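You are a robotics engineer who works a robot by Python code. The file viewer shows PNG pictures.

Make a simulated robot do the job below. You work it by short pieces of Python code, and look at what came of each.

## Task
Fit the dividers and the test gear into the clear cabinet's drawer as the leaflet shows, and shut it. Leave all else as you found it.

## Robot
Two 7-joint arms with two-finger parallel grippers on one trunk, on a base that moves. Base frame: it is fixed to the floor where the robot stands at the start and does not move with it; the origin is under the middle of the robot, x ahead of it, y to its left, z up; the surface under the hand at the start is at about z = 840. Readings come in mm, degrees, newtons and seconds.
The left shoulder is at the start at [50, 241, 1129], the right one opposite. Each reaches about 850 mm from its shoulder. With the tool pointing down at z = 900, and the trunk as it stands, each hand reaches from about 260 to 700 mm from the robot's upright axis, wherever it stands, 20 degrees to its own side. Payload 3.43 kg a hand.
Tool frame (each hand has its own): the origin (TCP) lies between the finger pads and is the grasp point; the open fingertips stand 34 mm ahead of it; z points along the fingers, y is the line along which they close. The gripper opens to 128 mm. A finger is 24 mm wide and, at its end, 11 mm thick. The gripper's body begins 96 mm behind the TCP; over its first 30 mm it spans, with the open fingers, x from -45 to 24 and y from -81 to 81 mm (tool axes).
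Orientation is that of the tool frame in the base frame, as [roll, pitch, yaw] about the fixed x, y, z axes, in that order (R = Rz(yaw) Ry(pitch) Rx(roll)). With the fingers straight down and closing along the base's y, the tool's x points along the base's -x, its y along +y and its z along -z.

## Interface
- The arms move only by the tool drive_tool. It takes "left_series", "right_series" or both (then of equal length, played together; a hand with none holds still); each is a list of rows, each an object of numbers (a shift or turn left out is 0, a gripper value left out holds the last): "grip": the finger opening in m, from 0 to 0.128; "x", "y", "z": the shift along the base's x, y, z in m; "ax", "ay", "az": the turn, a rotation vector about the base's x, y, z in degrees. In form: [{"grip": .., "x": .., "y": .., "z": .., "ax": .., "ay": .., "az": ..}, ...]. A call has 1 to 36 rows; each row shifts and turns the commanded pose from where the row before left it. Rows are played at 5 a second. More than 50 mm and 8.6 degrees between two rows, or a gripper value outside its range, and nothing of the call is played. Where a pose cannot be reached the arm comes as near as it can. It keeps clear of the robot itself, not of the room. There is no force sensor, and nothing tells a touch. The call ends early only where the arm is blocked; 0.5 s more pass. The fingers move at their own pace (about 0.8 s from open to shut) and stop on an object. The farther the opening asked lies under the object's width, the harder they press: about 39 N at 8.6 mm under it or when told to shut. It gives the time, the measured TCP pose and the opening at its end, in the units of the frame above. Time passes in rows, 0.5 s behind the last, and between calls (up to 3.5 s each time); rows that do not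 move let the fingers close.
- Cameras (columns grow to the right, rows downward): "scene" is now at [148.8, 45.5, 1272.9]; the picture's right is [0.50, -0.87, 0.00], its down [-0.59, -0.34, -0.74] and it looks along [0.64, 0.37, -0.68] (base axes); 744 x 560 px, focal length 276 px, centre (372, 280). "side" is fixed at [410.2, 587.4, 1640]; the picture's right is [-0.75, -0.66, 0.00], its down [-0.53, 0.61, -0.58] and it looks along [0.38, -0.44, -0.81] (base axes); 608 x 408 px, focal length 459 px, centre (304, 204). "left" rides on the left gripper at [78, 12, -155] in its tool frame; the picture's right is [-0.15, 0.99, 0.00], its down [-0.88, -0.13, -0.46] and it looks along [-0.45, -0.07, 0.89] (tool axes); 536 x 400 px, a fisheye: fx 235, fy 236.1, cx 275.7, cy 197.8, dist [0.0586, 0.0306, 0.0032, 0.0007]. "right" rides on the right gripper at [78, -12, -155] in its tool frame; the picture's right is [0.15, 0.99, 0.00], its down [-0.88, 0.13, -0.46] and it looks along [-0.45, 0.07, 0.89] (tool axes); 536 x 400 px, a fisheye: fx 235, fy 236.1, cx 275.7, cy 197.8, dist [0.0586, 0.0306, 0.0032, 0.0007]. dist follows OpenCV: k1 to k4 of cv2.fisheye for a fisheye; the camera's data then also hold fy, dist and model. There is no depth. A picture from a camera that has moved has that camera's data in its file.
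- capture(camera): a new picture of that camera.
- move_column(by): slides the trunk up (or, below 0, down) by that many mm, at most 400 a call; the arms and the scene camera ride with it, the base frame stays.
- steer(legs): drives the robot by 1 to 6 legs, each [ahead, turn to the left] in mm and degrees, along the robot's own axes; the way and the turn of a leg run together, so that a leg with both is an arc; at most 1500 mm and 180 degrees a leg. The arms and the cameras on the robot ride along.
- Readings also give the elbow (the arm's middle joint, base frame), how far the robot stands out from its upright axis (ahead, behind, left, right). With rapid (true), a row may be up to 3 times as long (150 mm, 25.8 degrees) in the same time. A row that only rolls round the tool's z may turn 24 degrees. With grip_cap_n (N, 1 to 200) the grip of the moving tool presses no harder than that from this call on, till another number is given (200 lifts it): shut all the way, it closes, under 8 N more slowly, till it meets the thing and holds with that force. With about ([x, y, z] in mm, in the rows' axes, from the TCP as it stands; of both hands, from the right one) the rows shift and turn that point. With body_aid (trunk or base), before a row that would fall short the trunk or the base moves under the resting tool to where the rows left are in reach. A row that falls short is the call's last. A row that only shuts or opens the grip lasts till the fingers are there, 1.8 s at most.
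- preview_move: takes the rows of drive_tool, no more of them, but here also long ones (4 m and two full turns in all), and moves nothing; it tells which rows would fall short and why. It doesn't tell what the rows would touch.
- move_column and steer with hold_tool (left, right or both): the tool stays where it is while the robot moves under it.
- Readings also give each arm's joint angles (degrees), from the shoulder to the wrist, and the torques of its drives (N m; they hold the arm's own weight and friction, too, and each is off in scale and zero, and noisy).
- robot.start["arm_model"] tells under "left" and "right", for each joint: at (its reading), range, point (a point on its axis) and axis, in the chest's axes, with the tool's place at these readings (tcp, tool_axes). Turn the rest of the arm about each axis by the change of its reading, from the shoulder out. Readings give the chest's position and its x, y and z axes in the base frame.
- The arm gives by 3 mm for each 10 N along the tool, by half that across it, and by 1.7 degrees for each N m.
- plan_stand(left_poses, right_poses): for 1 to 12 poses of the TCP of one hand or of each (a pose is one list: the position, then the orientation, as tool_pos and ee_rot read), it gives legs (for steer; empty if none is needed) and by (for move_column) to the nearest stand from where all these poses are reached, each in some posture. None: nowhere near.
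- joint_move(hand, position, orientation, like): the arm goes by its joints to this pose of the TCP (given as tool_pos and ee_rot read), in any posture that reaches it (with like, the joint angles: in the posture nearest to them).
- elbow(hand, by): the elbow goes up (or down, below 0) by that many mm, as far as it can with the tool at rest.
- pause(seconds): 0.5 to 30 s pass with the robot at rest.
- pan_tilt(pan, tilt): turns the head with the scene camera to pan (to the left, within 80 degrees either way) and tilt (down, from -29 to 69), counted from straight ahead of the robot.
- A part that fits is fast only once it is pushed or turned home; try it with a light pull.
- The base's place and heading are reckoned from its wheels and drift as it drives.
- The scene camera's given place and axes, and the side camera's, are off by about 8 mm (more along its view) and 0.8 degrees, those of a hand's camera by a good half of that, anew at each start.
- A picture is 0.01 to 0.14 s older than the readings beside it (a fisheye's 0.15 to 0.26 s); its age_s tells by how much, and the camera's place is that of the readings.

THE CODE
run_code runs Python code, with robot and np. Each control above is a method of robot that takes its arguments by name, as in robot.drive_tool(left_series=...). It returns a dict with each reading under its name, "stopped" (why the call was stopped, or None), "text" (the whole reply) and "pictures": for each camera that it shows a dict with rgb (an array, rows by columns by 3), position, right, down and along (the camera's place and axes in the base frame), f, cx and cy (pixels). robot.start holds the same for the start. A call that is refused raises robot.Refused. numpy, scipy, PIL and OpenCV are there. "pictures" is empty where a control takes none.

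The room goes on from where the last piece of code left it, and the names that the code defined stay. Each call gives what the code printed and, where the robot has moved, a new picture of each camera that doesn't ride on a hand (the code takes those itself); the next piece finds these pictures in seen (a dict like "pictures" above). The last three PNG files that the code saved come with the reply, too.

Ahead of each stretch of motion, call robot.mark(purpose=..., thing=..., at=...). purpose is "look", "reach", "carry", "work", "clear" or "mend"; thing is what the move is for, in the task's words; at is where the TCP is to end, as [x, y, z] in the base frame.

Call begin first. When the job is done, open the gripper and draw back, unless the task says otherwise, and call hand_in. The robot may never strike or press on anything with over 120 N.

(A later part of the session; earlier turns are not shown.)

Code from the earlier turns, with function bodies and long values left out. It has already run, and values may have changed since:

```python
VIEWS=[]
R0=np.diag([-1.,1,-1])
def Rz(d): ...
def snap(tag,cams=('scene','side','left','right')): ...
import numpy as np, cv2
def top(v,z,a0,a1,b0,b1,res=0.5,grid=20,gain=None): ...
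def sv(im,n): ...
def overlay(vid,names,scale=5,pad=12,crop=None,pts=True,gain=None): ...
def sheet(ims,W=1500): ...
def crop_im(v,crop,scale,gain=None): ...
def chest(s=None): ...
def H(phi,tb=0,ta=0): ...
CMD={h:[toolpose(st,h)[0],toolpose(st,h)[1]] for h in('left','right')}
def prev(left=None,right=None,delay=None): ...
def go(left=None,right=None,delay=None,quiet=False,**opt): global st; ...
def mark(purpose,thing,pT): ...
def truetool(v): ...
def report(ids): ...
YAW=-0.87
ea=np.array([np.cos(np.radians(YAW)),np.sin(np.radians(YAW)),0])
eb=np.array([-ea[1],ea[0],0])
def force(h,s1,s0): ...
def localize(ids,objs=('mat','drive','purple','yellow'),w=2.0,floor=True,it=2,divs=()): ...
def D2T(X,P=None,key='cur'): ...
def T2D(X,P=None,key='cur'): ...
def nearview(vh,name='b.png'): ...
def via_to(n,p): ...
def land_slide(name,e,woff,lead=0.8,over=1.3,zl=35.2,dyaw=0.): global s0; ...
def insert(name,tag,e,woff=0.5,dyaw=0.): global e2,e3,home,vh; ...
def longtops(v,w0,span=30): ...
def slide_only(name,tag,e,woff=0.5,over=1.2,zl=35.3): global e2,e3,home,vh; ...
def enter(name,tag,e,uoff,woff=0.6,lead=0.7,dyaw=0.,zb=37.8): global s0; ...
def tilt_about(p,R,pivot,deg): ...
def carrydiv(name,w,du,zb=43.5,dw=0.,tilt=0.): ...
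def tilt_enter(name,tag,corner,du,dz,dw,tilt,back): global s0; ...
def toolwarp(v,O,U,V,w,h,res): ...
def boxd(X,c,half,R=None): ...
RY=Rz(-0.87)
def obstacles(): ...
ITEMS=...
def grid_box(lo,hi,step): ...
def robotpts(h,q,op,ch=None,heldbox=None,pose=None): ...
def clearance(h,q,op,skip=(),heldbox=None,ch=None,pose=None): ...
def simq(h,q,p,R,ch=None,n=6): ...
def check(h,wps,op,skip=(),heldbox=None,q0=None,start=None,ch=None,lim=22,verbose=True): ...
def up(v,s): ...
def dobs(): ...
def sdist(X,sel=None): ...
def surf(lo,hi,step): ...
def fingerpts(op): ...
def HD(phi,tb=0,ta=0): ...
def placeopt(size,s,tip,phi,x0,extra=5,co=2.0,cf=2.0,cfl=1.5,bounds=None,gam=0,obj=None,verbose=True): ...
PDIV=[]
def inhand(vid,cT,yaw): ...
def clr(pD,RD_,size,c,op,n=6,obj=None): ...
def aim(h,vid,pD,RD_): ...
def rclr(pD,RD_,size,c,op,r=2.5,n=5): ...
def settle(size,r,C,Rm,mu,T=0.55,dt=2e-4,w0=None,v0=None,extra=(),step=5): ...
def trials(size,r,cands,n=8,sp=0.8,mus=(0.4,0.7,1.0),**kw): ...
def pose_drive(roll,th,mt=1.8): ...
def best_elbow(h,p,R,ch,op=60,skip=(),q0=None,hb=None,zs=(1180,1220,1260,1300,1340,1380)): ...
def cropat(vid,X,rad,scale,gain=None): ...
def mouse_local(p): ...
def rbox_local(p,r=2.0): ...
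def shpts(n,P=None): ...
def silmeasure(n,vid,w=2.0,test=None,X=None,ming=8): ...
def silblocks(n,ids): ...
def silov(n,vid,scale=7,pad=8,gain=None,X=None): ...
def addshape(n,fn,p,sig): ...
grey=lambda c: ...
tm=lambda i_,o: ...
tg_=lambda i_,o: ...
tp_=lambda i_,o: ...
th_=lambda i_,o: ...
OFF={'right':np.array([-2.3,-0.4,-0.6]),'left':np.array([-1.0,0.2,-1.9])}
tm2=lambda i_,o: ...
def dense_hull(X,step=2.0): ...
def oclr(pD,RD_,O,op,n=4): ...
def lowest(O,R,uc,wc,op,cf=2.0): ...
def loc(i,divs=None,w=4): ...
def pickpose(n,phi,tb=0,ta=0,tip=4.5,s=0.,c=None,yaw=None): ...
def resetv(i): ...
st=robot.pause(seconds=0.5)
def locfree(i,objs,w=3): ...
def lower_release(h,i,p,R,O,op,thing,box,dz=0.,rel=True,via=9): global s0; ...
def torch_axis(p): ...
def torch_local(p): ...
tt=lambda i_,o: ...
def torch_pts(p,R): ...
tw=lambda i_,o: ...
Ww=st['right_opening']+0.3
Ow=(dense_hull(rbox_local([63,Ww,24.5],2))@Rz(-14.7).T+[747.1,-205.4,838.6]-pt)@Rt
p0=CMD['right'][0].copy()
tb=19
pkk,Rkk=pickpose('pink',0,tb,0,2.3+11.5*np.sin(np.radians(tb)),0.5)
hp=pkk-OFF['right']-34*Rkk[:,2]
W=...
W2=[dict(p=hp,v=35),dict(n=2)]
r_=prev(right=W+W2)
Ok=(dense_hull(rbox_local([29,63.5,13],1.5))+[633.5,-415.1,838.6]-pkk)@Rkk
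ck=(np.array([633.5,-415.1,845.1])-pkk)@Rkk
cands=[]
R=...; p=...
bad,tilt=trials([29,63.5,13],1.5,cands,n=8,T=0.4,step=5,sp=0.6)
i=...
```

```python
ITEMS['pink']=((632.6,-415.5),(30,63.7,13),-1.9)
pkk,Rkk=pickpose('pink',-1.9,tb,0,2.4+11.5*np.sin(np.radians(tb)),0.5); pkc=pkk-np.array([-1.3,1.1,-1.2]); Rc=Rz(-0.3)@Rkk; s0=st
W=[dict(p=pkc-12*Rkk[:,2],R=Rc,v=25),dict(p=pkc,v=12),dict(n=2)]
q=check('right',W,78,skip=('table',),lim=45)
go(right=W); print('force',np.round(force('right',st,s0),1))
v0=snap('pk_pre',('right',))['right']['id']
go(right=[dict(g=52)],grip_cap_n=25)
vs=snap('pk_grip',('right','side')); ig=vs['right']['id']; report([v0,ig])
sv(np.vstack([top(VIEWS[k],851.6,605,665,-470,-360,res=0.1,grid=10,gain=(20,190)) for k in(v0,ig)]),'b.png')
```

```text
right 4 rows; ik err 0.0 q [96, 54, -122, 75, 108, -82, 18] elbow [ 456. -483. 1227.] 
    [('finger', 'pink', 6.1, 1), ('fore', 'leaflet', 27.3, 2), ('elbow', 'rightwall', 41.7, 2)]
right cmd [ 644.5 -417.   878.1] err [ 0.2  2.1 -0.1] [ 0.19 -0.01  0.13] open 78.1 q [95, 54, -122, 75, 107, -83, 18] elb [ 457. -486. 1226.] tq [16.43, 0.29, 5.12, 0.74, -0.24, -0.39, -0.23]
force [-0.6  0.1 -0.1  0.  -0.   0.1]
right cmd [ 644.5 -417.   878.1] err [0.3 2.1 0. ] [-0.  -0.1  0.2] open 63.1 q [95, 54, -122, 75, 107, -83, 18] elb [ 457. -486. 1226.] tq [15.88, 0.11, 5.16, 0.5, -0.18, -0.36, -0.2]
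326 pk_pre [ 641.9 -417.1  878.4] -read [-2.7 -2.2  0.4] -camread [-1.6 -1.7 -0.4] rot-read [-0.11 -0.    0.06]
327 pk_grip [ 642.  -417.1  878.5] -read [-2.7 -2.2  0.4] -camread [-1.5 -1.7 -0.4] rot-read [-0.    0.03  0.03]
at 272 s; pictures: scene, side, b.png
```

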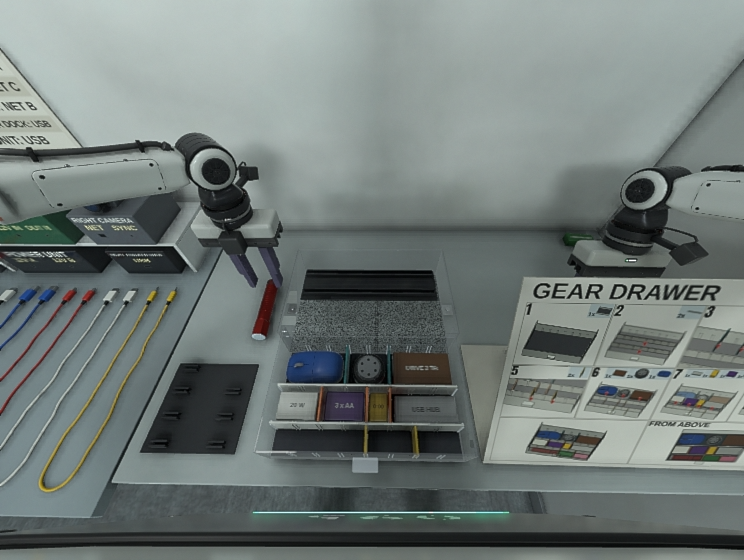

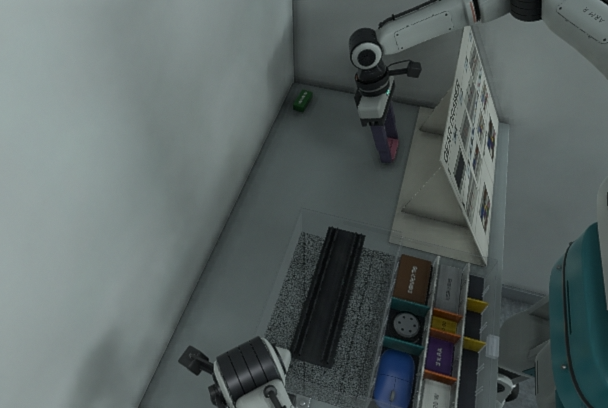

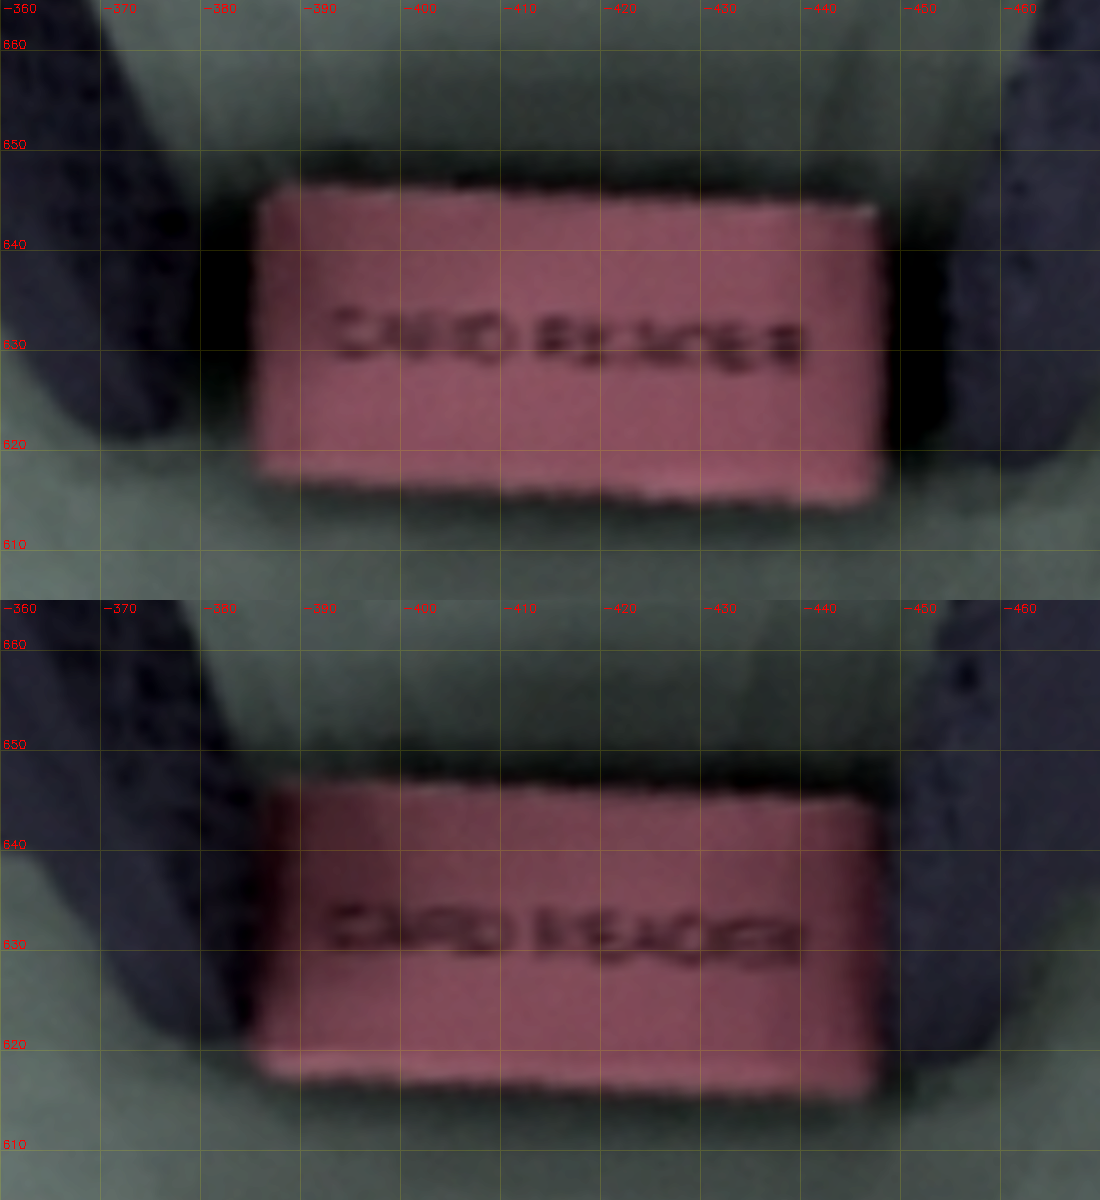

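```python
pt,Rt=truetool(VIEWS[ig])
Ok=(dense_hull(rbox_local([29.8,63.6,13],1.5))@Rz(-1.9).T+[631.3,-416.7,838.6]-pt)@Rt; Ok[:,1]-=(Ok[:,1].max()+Ok[:,1].min())/2; print(Ok.min(0),Ok.max(0))
R=H(0,tb,-20.8); p=lowest(Ok,R,19,-109.6,67.5,cf=2.2); print(p,oclr(p,R,Ok,67.5))
PD=D2T(p); RD=RY@R; p0=CMD['right'][0].copy(); OFF['right']=np.array([-0.5,1.0,-0.8]); hv=PD-OFF['right']+[0,0,30]
W=[dict(p=p0-25*Rkk[:,2],v=25),dict(p=[680,-390,975],r=12),dict(p=[675,-200,1008],R=H(-1,tb,-8),r=20),dict(p=[560,-80,1008],R=RD,r=20),dict(p=hv+[10,2,22],r=6),dict(p=hv,v=20),dict(n=2)]
ITEMS.pop('pink'); q=check('right',W,63,heldbox=grid_box(Ok.min(0),Ok.max(0),8),skip=('table',),lim=40); r_=prev(right=W+[dict(p=PD-OFF['right'])])
if 'every row' in r_['text']:
    mark('carry','pink card reader',PD-OFF['right']); go(right=W)
    vs=snap('pk_over',('right','scene','side')); i=vs['right']['id']; pt,Rt=loc(i,w=3)
    sv(overlay(i,PDIV+['L1n','L2o'],scale=3,crop=(120,40,536,330)),'a.png')
    sv(sheet([silov('x',vs[c_]['id'],scale=s_,pad=14,gain=(0,200),X=pt+Ok@Rt.T) for c_,s_ in(('right',7),('scene',10))],1800),'b.png')
```

```text
[-16.49413141 -31.81586432  24.50241779] [15.11244271 31.81586432 45.61761682]
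[ 29.76121896 -97.74837099  91.        ] ([('right', 3.9), ('front', 4.1), ('L1', 5.6), ('Y-2', 8.3)], [('f:Y-2', 2.4), ('f:right', 2.5), ('f:rib', 7.7)])
right 19 rows; ik err 0.0 q [109, 9, -114, 117, 122, -80, 99] elbow [ 552. -276. 1310.] 
    [('held', 'dfront', 12.8, 16), ('finger', 'dfront', 19.9, 16), ('held', 'dright', 23.9, 16), ('held', 'L1', 26.1, 16), ('held', 'Y-2', 27.9, 16), ('finger', 'leaflet', 28.1, 14), ('held', 'rack', 29.9, 9), ('held', 'cabinet', 30.5, 11), ('finger', 'rack', 30.8, 9), ('held', 'leaflet', 32.9, 16), ('finger', 'Y-2', 33.0, 16), ('finger', 'L1', 33.8, 16)]
20 rows: every row is in reach
right cmd [437.1 -86.9 969.1] err [-1.1  2.5  0.1] [0.3  0.14 0.25] open 63.1 q [110, 9, -115, 117, 122, -80, 98] elb [ 552. -275. 1314.] tq [13.11, 2.36, 4.69, 0.91, -0.02, -0.27, -0.24]
329 pk_over [436.3 -85.7 968. ] -read [ 0.3 -1.3 -1.2] -camread [ 0.2 -2.1 -1.7] rot-read [ 0.03 -0.09 -0.24]
true-cmd [-0.8  1.2 -1.1] [0.32 0.05 0.01]
at 276 s; pictures: scene, side, a.png, b.png
```

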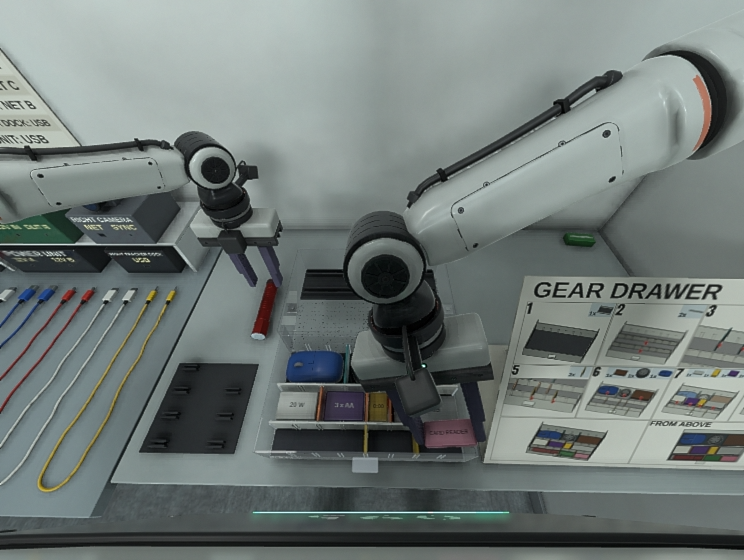

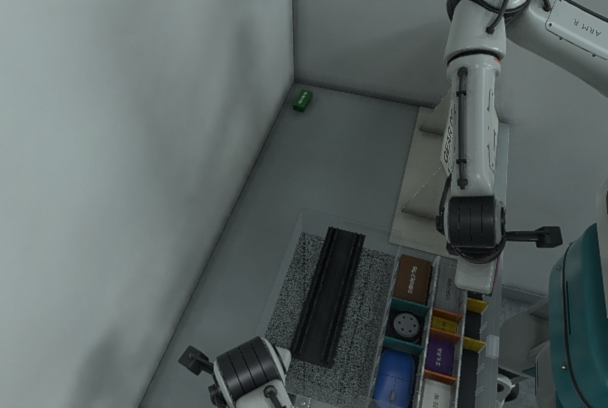

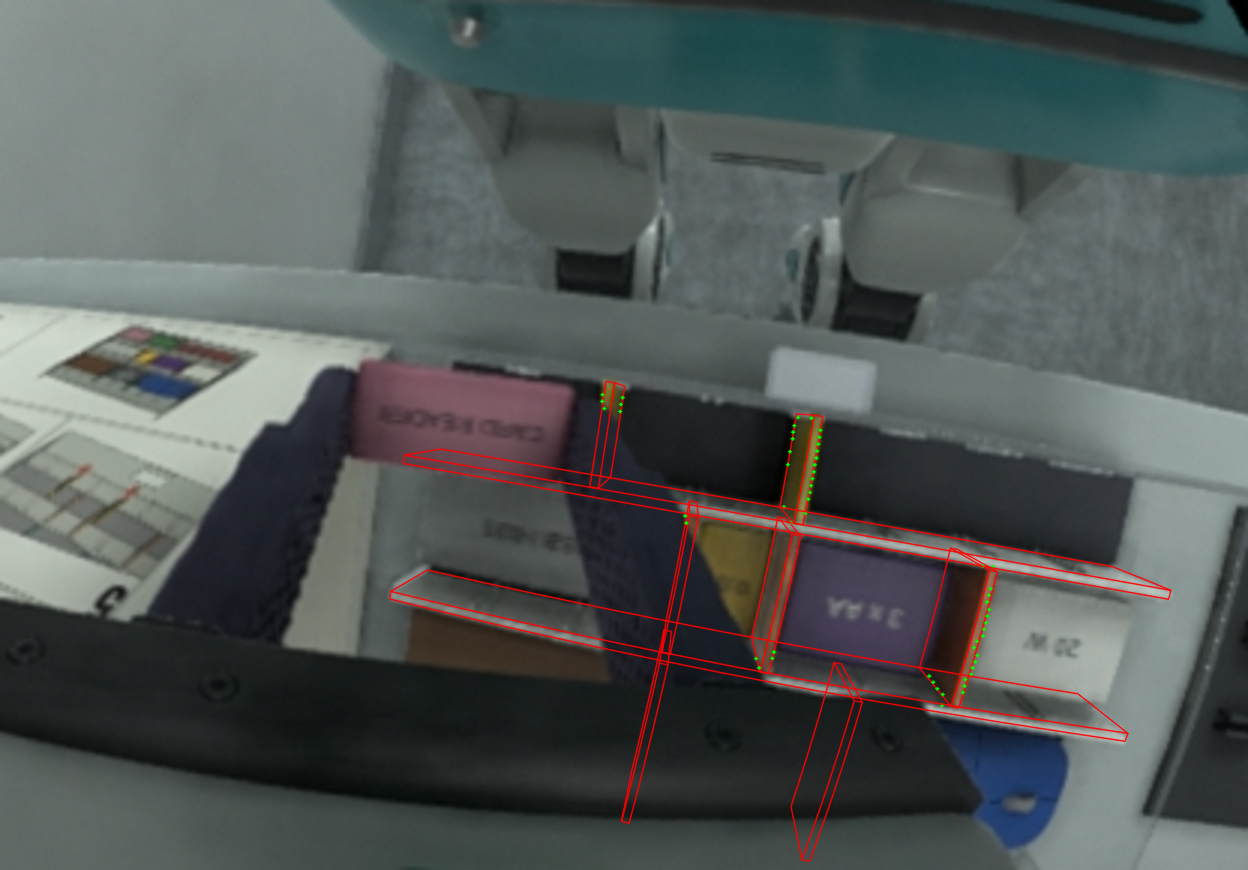

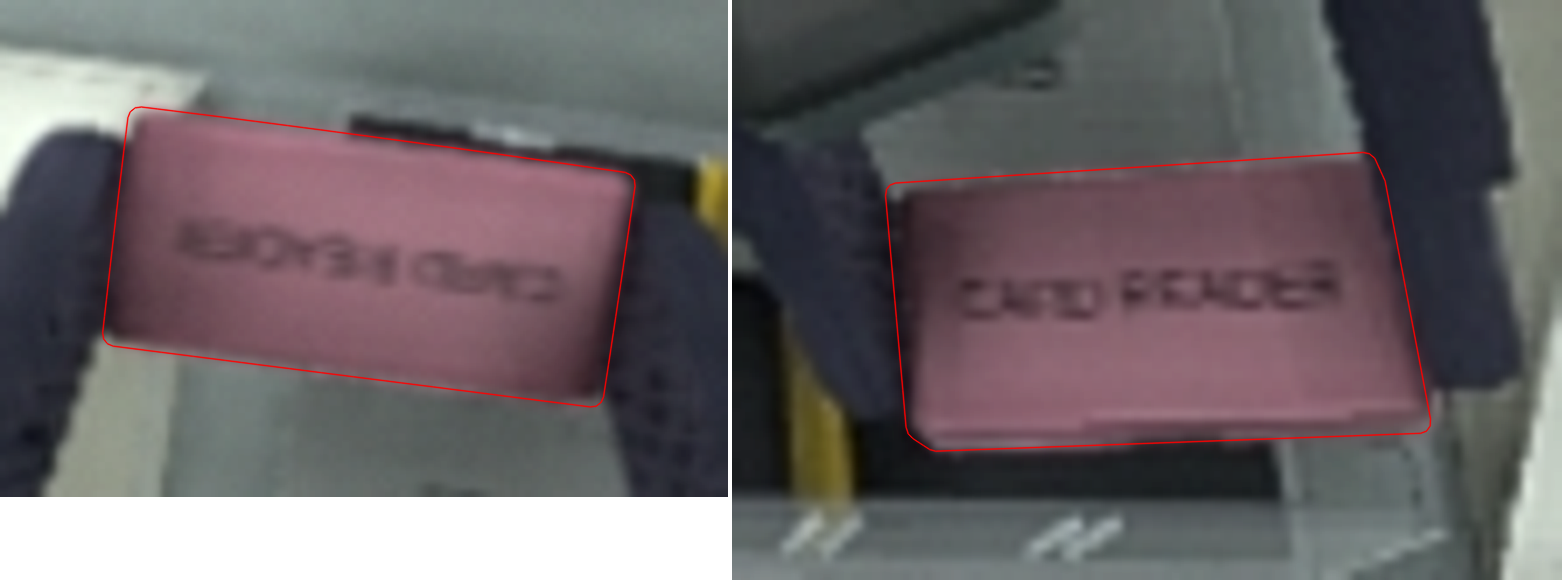

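```python
i=lower_release('right',i,p,R,Ok,67.5,'pink card reader',(3.3,34.6,-142.8,-76.6))
```

```text
right cmd [437.5 -87.1 939.4] err [0.8 2.9 0.1] [0.13 0.16 0.21] open 63.1 q [106, 7, -118, 116, 119, -77, 99] elb [ 557. -266. 1296.] tq [14.67, 2.03, 5.13, 1.42, 0.03, -0.29, -0.17]
force [0.2 0.3 1.3]
332 pink card reader_low [437.4 -85.5 938.2] -read [-0.8 -1.4 -1.3] -camread [ 0.9 -1.6 -0.4] rot-read [ 0.09 -0.02 -0.05]
true-cmd [-0.1  1.5 -1.1] [0.23 0.13 0.16]
true-target [ 0.8  0.3 -0. ] ([('right', 4.2), ('front', 4.7), ('L1', 5.0), ('Y-2', 8.0)], [('f:Y-2', 2.4), ('f:right', 2.6), ('f:rib', 7.2)])
plan [   4.7 -141.    42.8] [ 34.8 -77.7  76.8]
at 277 s; pictures: scene, side, a.png
```

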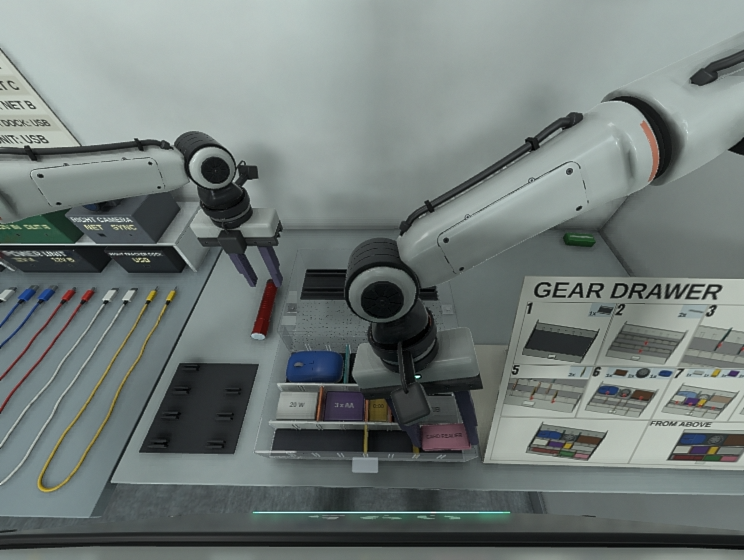

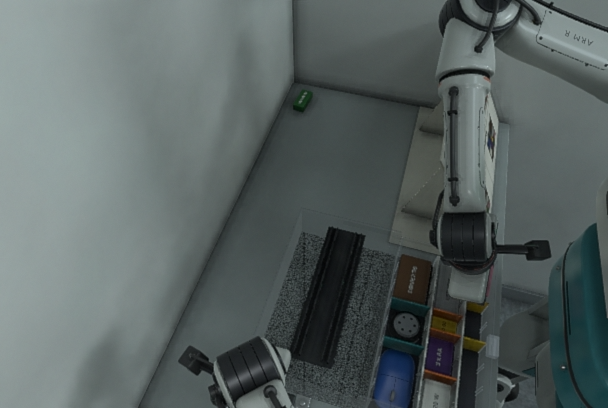

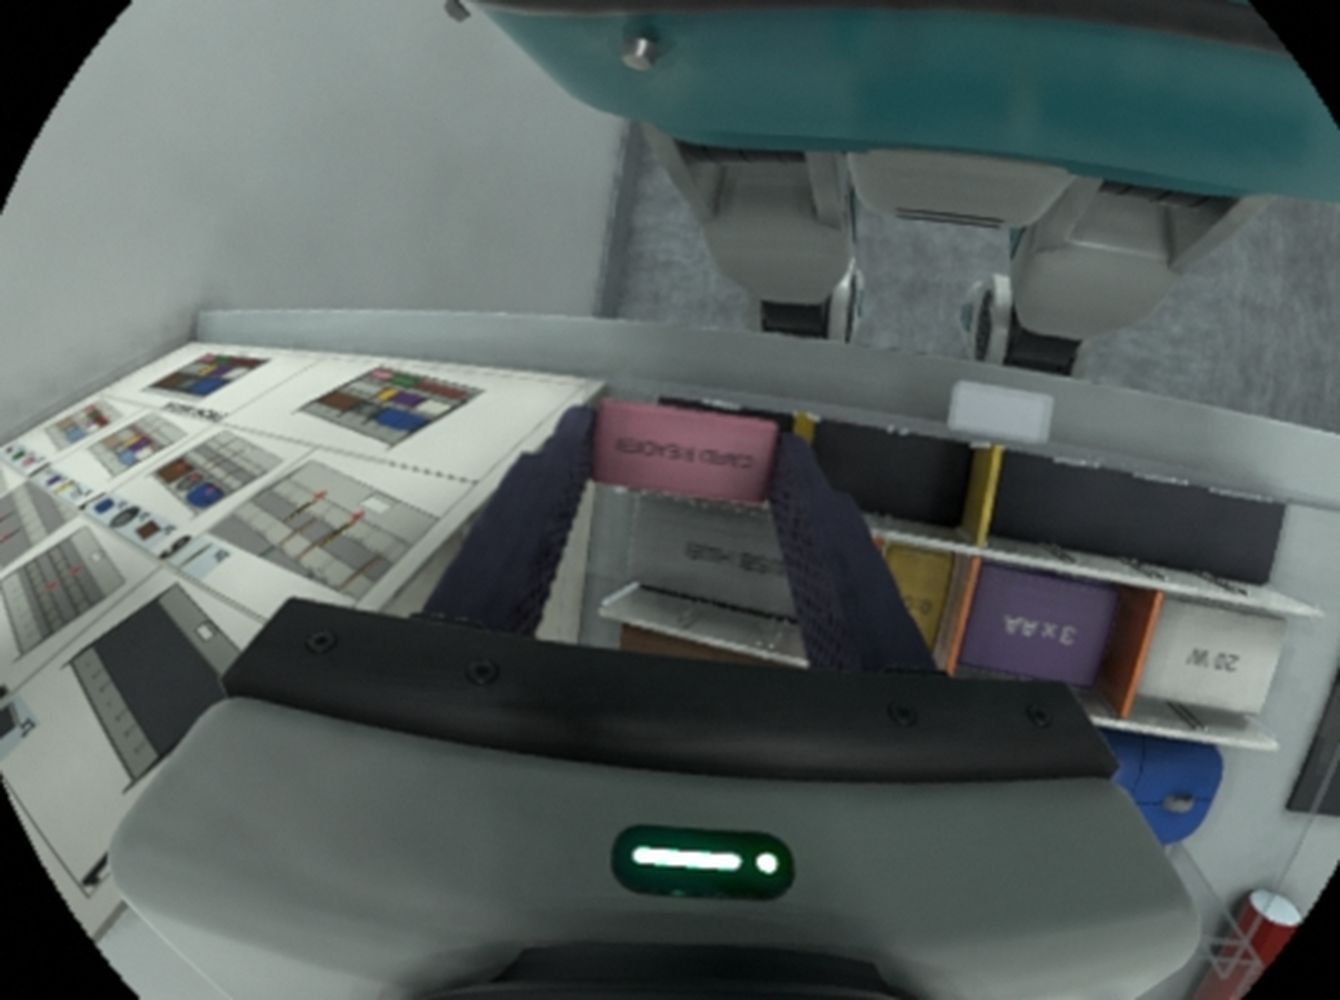

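```python
localize([i],objs=(),divs=PDIV+['L1n','L2o'],w=1.5,it=2); pt,Rt=truetool(VIEWS[i]); e_=T2D(pt)-p; print('with long dividers',np.round(e_,1))
go(right=[dict(p=CMD['right'][0]-ea*(e_[0]+0.25)-eb*e_[1]*0.5),dict(n=2)])
k=snap('pk_low2',('right',))['right']['id']; localize([k],objs=(),divs=PDIV+['L1n','L2o'],w=2,it=3); pt,Rt=truetool(VIEWS[k])
Q=T2D(pt)+Ok@(RY.T@Rt).T; print('plan',np.round(Q.min(0),1),np.round(Q.max(0),1))
if Q[:,0].min()>3.3 and Q[:,0].max()<34.6:
    mark('clear','pink card reader',CMD['right'][0]+[0,0,60]); go(right=[dict(g=68.2),dict(n=2)])
    vs=snap('pk_rel'); print('released')
    sv(np.array(up(vs['right'],2.5)),'a.png'); sv(crop_im(vs['scene'],(380,380,500,480),9),'b.png')
```

```text
with long dividers [ 1.3  0.4 -1.3]
right cmd [435.9 -87.2 939.4] err [-1.2  2.2 -1. ] [0.13 0.16 0.31] open 63.1 q [107, 7, -118, 116, 119, -76, 99] elb [ 559. -264. 1301.] tq [14.05, 2.2, 5.06, 0.82, 0.06, -0.44, -0.23]
plan [   2.4 -141.2   41.8] [ 32.7 -77.9  75.7]
at 277 s; pictures: scene, side
```

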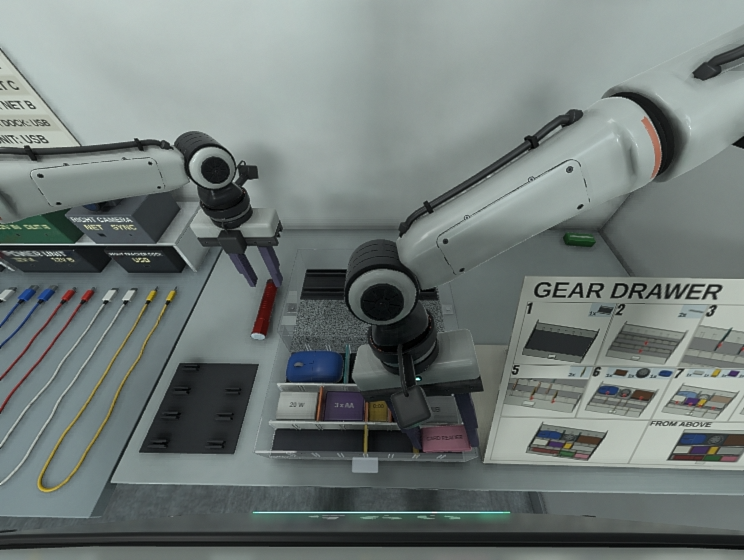

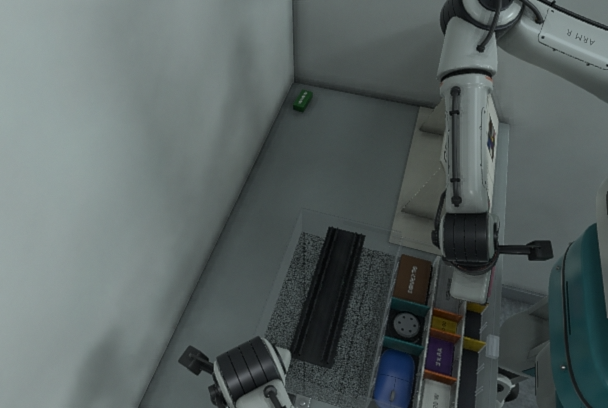

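```python
go(right=[dict(p=CMD['right'][0]+ea*0.6),dict(n=2)])
k=snap('pk_low3',('right',))['right']['id']; localize([k],objs=(),divs=PDIV+['L1n','L2o'],w=2,it=3); pt,Rt=truetool(VIEWS[k])
Q=T2D(pt)+Ok@(RY.T@Rt).T; print('plan',np.round(Q.min(0),1),np.round(Q.max(0),1))
if Q[:,0].min()>2.8 and Q[:,0].max()<35.0:
    mark('clear','pink card reader',CMD['right'][0]+[0,0,60]); go(right=[dict(g=68.2),dict(n=2)])
    vs=snap('pk_rel'); print('released')
    sv(np.array(up(vs['right'],2.5)),'a.png'); sv(crop_im(vs['scene'],(380,380,500,480),9),'b.png')
else: sv(overlay(k,PDIV+['L1n','L2o'],scale=4,crop=(200,120,536,300)),'a.png')
```

```text
right cmd [436.5 -87.2 939.4] err [ 0.2  1.6 -0.6] [0.13 0.16 0.21] open 63.1 q [107, 7, -118, 116, 119, -76, 99] elb [ 559. -264. 1301.] tq [13.83, 1.8, 5.04, 1.15, 0.03, -0.36, -0.19]
plan [   4.1 -140.9   41.3] [ 34.4 -77.5  75.1]
right cmd [436.5 -87.2 939.4] err [ 0.2  1.6 -0.6] [0.13 0.16 0.21] open 67.9 q [107, 7, -118, 116, 119, -76, 99] elb [ 559. -264. 1301.] tq [13.93, 1.79, 4.89, 1.15, 0.03, -0.38, -0.2]
released
at 279 s; pictures: scene, side, a.png, b.png
```

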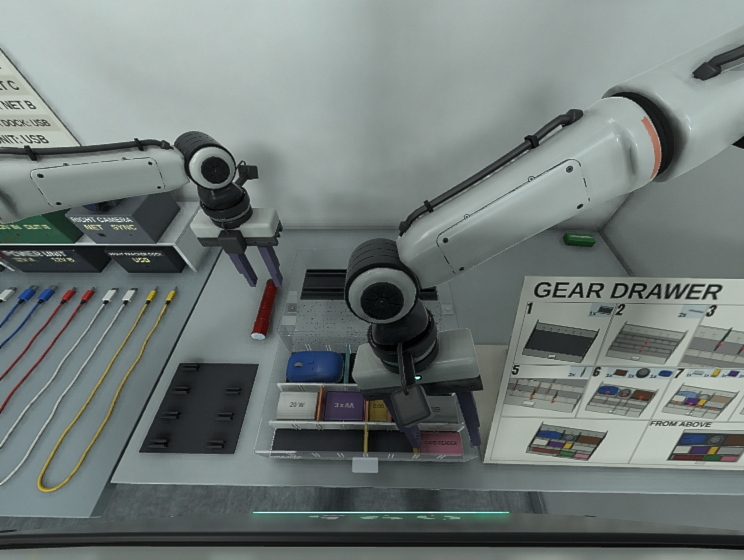

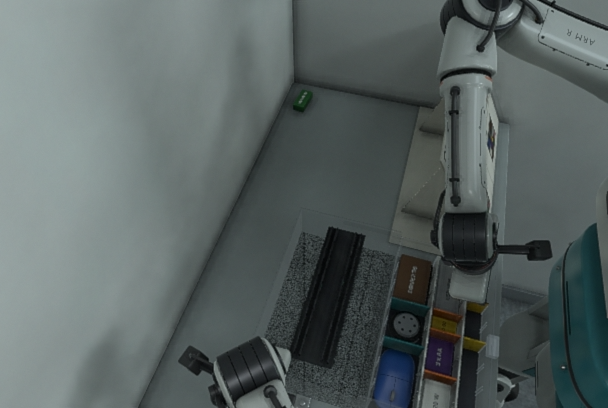

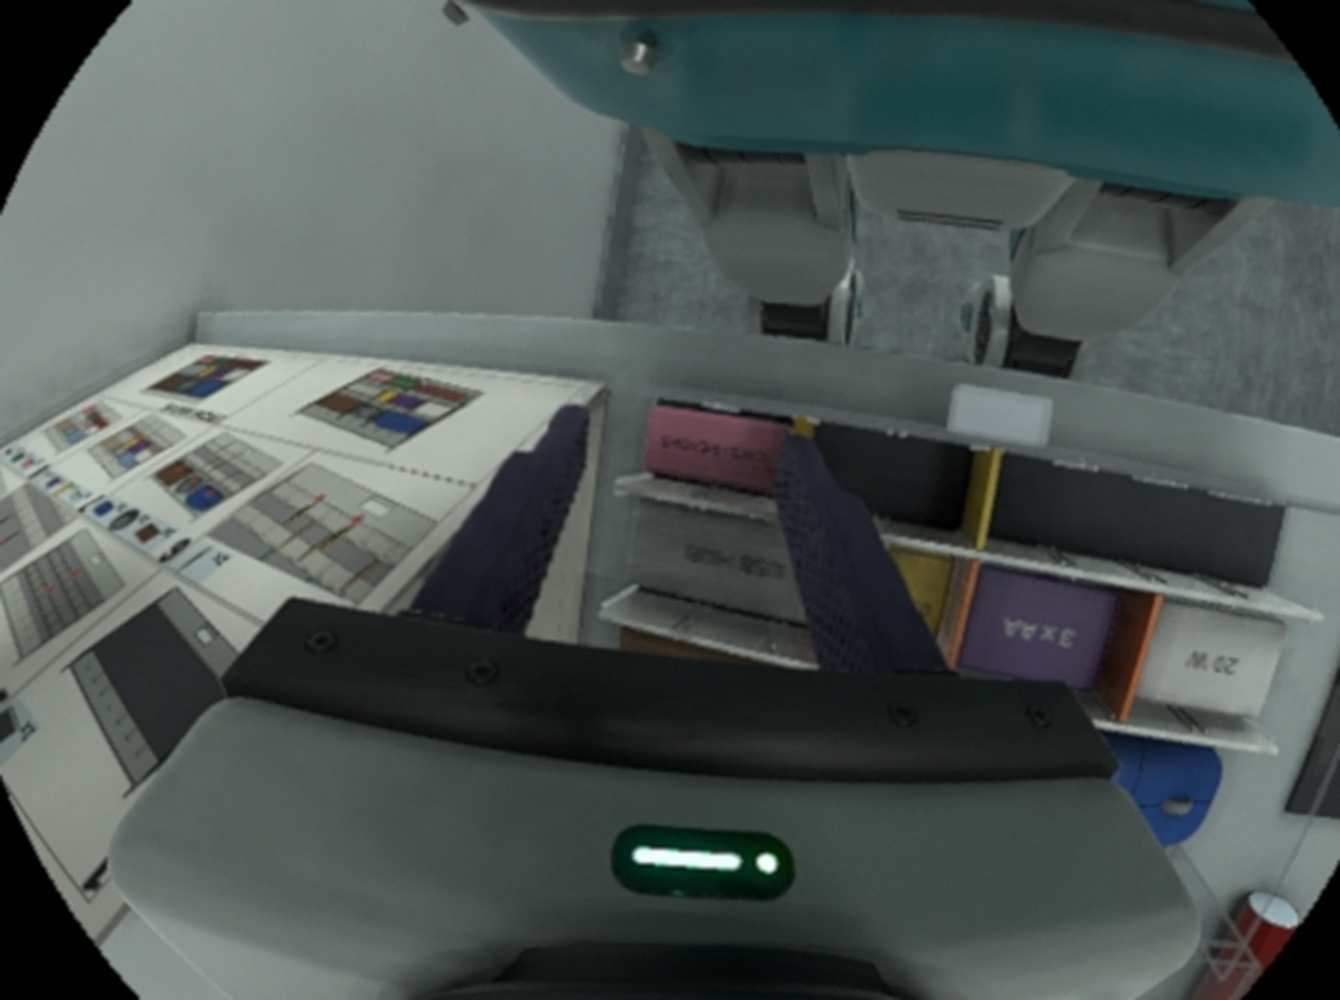

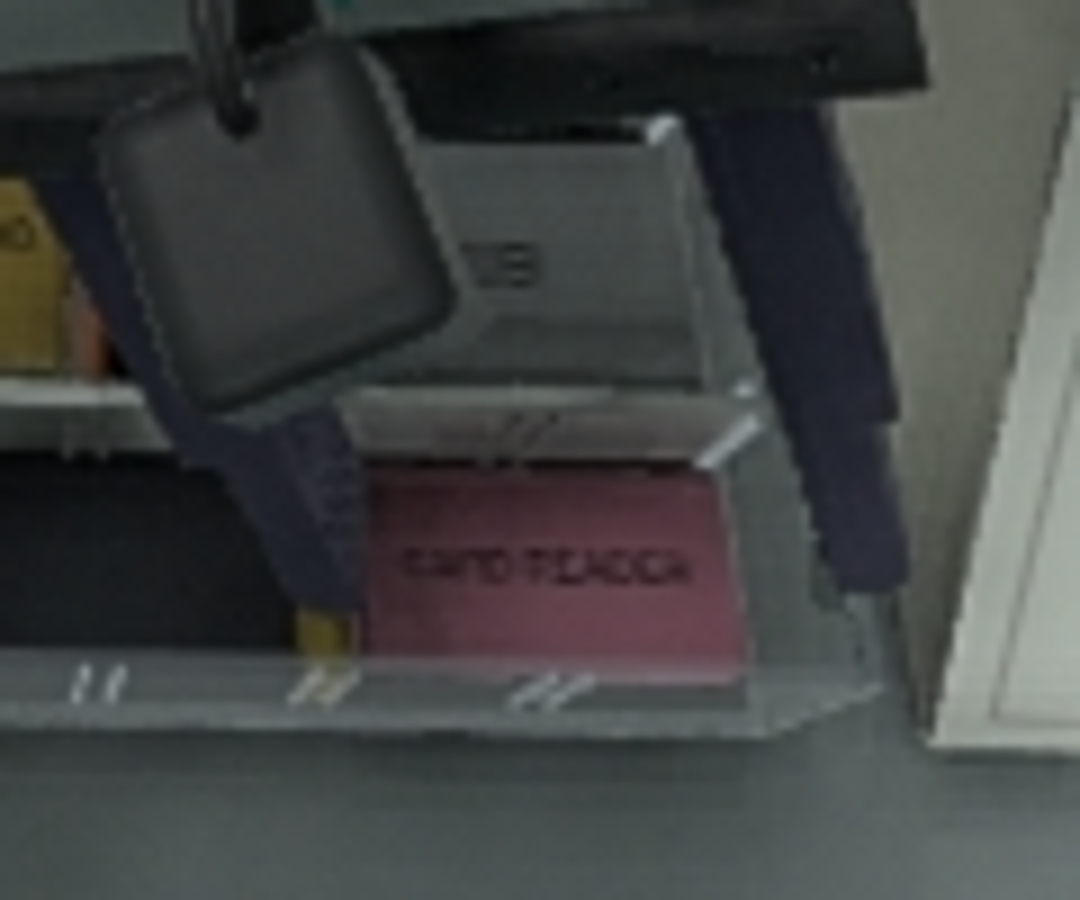

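```python
k=vs['right']['id']; localize([k],objs=(),divs=PDIV+['L1n','L2o'],w=2,it=3)
Xk=rbox_local([29.3,63.3,13],1.5)@Rz(YAW).T+D2T([19.5,-112,0])
sv(sheet([silov('x',vs[c_]['id'],scale=s_,pad=10,gain=(0,200),X=Xk) for c_,s_ in(('right',8),('scene',11))],1800),'a.png')
ITEMS['green']=((874,-519.5),(30,63,16.5),-5.2)
p0=CMD['right'][0].copy(); OFF['right']=np.array([-2.0,0.3,-1.0]); yh=Rz(-5.2)@np.array([0,1.,0])
for tb in(-17,-20,-23):
    pkg,Rkg=pickpose('green',-5.2,tb,0,5.3+11.5*np.sin(np.radians(-tb)),-4.5); pkg=pkg+14*yh; hp=pkg-OFF['right']-32*Rkg[:,2]
    W=[dict(p=p0+[6,10,32],v=34),dict(p=p0+[45,14,70],R=H(0,12,-14),r=10,g=104),dict(p=[690,-130,1015],R=H(-3,-3,-3),r=20),dict(p=[810,-470,985],R=Rkg,r=20),dict(p=hp,v=35),dict(n=2)]
    print('tb',tb,np.round(pkg,1)); q=check('right',W,68,skip=('table',),lim=40); q=check('right',[dict(p=pkg)],104,skip=('table',),lim=50,q0=q,start=(hp,Rkg))
    print(best_elbow('right',pkg,Rkg,chest(),op=104,zs=(1180,1195,1210,1240)))
prev(right=W+[dict(p=pkg)])
```

```text
tb -17 [ 869.9 -505.1  879.8]
right 23 rows; ik err 0.0 q [88, 39, -113, 30, 112, -60, -6] elbow [ 509. -425. 1200.] 
    [('finger', 'dfront', 8.8, 0), ('finger', 'Y-2', 10.9, 0), ('finger', 'L1', 12.1, 0), ('finger', 'leaflet', 14.9, 4), ('finger', 'dright', 17.1, 0), ('body', 'rightwall', 18.5, 20), ('finger', 'rightwall', 20.0, 20), ('finger', 'green', 21.4, 20), ('body', 'leaflet', 22.4, 5), ('body', 'backwall', 30.6, 20), ('finger', 'backwall', 31.7, 20), ('finger', 'O-1', 32.6, 0)]
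right 1 rows; ik err 0.0 q [81, 30, -109, 12, 117, -61, -16] elbow [ 530. -384. 1165.] 
    [('elbow', 'leaflet', -2.2, 0), ('finger', 'green', 6.5, 0), ('fore', 'leaflet', 7.7, 0), ('upper', 'leaflet', 8.8, 0), ('body', 'rightwall', 18.1, 0), ('finger', 'rightwall', 19.5, 0), ('body', 'backwall', 23.2, 0), ('finger', 'backwall', 24.4, 0), ('wrist', 'rightwall', 44.2, 0)]
   e0.2 elb [530, -384, 1171] q [83, 30, -132, 13, 138, -58, -17] arm ('elbow', 'leaflet') 4 hand ('body', 'rightwall') 18
   e0.4 elb [532, -383, 1176] q [85, 29, -146, 14, 152, -57, -18] arm ('elbow', 'leaflet') 8 hand ('body', 'rightwall') 18
   e0.5 elb [531, -385, 1178] q [85, 29, -146, 15, 152, -57, -18] arm ('elbow', 'leaflet') 10 hand ('body', 'rightwall') 18
   e0.8 elb [531, -386, 1180] q [86, 30, -146, 17, 152, -56, -18] arm ('elbow', 'leaflet') 13 hand ('body', 'rightwall') 19
tb -20 [ 868.2 -504.9  879.8]
right 23 rows; ik err 0.0 q [90, 44, -115, 41, 110, -54, -1] elbow [ 492. -447. 1208.] 
    [('finger', 'dfront', 8.8, 0), ('finger', 'Y-2', 10.9, 0), ('finger', 'L1', 12.1, 0), ('finger', 'leaflet', 14.9, 4), ('finger', 'dright', 17.1, 0), ('body', 'rightwall', 19.2, 20), ('finger', 'rightwall', 20.3, 20), ('finger', 'green', 20.9, 20), ('body', 'leaflet', 22.4, 5), ('elbow', 'rightwall', 31.5, 17), ('finger', 'O-1', 32.6, 0), ('finger', 'backwall', 33.5, 20)]
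right 1 rows; ik err 0.0 q [84, 39, -112, 30, 113, -53, -7] elbow [ 507. -425. 1182.] 
    [('finger', 'green', 6.5, 0), ('fore', 'leaflet', 18.1, 0), ('body', 'rightwall', 18.6, 0), ('finger', 'rightwall', 19.7, 0), ('elbow', 'leaflet', 21.7, 0), ('finger', 'backwall', 24.6, 0), ('body', 'backwall', 31.4, 0), ('upper', 'leaflet', 32.7, 0), ('wrist', 'rightwall', 45.2, 0)]
   e0.0 elb [507, -425, 1180] q [83, 39, -110, 30, 111, -54, -7] arm ('fore', 'leaflet') 16 hand ('body', 'rightwall') 19
   e0.0 elb [512, -420, 1193] q [87, 38, -126, 30, 126, -50, -9] arm ('fore', 'leaflet') 27 hand ('body', 'rightwall') 19
   e0.0 elb [519, -411, 1205] q [91, 35, -143, 30, 143, -47, -13] arm ('fore', 'leaflet') 38 hand ('body', 'rightwall') 19
   e0.2 elb [520, -409, 1207] q [91, 34, -146, 31, 146, -47, -13] arm ('fore', 'leaflet') 39 hand ('body', 'rightwall') 19
tb -23 [ 866.5 -504.8  879.7]
right 23 rows; ik err 0.0 q [91, 48, -116, 48, 107, -49, 3] elbow [ 478. -462. 1213.] 
    [('finger', 'dfront', 8.8, 0), ('finger', 'Y-2', 10.9, 0), ('finger', 'L1', 12.1, 0), ('finger', 'leaflet', 14.9, 4), ('finger', 'dright', 17.1, 0), ('body', 'rightwall', 19.8, 20), ('finger', 'green', 20.4, 20), ('finger', 'rightwall', 20.6, 20), ('body', 'leaflet', 22.4, 5), ('elbow', 'rightwall', 24.5, 17), ('finger', 'O-1', 32.6, 0), ('finger', 'backwall', 35.3, 20)]
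right 1 rows; ik err 0.0 q [86, 44, -114, 39, 110, -48, -2] elbow [ 494. -443. 1190.] 
    [('finger', 'green', 6.5, 0), ('fore', 'leaflet', 18.5, 0), ('body', 'rightwall', 19.2, 0), ('finger', 'rightwall', 19.9, 0), ('finger', 'backwall', 24.8, 0), ('elbow', 'leaflet', 34.6, 0), ('body', 'backwall', 39.5, 0), ('upper', 'leaflet', 45.6, 0), ('wrist', 'rightwall', 46.2, 0)]
   e0.0 elb [490, -446, 1181] q [83, 44, -105, 39, 103, -50, -1] arm ('fore', 'leaflet') 11 hand ('body', 'rightwall') 19
   e0.0 elb [496, -442, 1195] q [87, 43, -118, 39, 114, -47, -3] arm ('fore', 'leaflet') 22 hand ('body', 'rightwall') 19
   e0.0 elb [502, -435, 1208] q [91, 41, -132, 39, 127, -43, -6] arm ('fore', 'leaflet') 34 hand ('body', 'rightwall') 19
   e0.1 elb [510, -424, 1221] q [95, 38, -146, 39, 142, -40, -10] arm ('fore', 'leaflet') 45 hand ('body', 'rightwall') 19
24 rows: every row is in reach
at 279 s; pictures: scene, side, a.png
```

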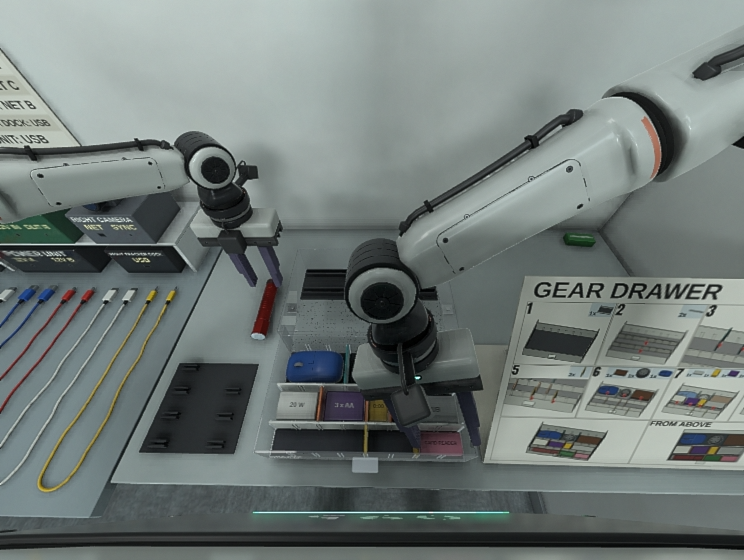

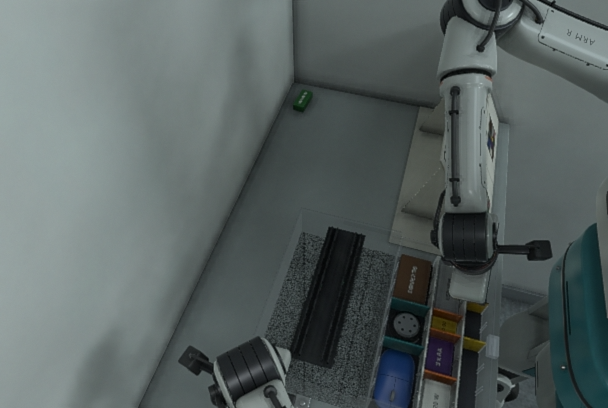

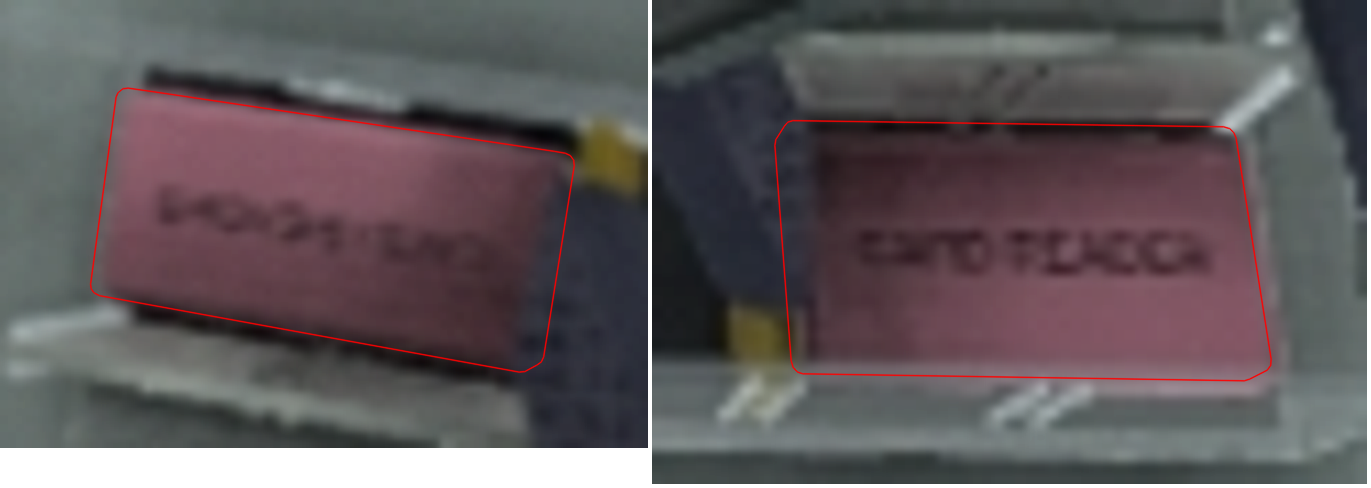

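```python
tb=-21; pkg,Rkg=pickpose('green',-5.2,tb,0,5.3+11.5*np.sin(np.radians(-tb)),-4.5); pkg=pkg+12*yh; hp=pkg-OFF['right']-40*Rkg[:,2]
W=[dict(p=p0+[8,12,32],v=34),dict(p=p0+[50,22,70],R=H(0,12,-14),r=10),dict(p=[700,-115,1015],R=H(-3,-3,-3),r=20),dict(p=[825,-430,990],R=H(-5,-17),r=20,g=100),dict(p=hp,R=Rkg,v=35),dict(n=2)]
q=check('right',W,68,skip=('table',),lim=36); r_=prev(right=W)
if 'every row' in r_['text']:
    mark('reach','green meter',pkg-OFF['right']); go(right=W)
    vs=snap('gr_hover',('right','side')); i=vs['right']['id']; report([i]); print(st['chest position'])
    q=check('right',[dict(p=pkg)],100,skip=('table',),lim=40)
    sv(np.array(up(vs['right'],2.5)),'a.png'); sv(top(VIEWS[i],855,840,935,-600,-460,res=0.12,grid=10,gain=(10,160)),'b.png')
```

```text
right 23 rows; ik err 0.0 q [91, 47, -114, 45, 107, -53, 1] elbow [ 483. -458. 1214.] 
    [('finger', 'dfront', 9.3, 0), ('finger', 'Y-2', 11.0, 0), ('finger', 'L1', 11.8, 0), ('finger', 'dright', 17.2, 0), ('body', 'rightwall', 17.6, 20), ('finger', 'rightwall', 20.6, 20), ('finger', 'leaflet', 26.6, 0), ('finger', 'green', 28.1, 20), ('finger', 'O-1', 32.0, 0), ('body', 'leaflet', 32.6, 5)]
23 rows: every row is in reach
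right cmd [ 855.2 -505.9  918.1] err [ 1.2 -0.  -0.8] [-0.09  0.01  0.06] open 99.9 q [90, 47, -112, 46, 105, -54, 2] elb [ 486. -462. 1212.] tq [19.16, 0.15, 4.58, -0.26, -0.31, 0.56, -0.21]
339 gr_hover [ 853.4 -508.1  918.1] -read [-2.9 -2.2  0.8] -camread [-1.6 -2.4 -0.8] rot-read [-0.03 -0.04 -0.01]
[188.6, 88.4, 1218.7]
right 1 rows; ik err 0.0 q [83, 41, -110, 34, 109, -52, -5] elbow [ 502. -434. 1184.] 
    [('finger', 'green', 6.5, 0), ('fore', 'leaflet', 16.7, 0), ('body', 'rightwall', 16.8, 0), ('finger', 'rightwall', 19.8, 0), ('finger', 'backwall', 25.0, 0), ('elbow', 'leaflet', 25.3, 0), ('body', 'backwall', 34.2, 0), ('upper', 'leaflet', 36.3, 0)]
at 284 s; pictures: scene, side, a.png, b.png
```

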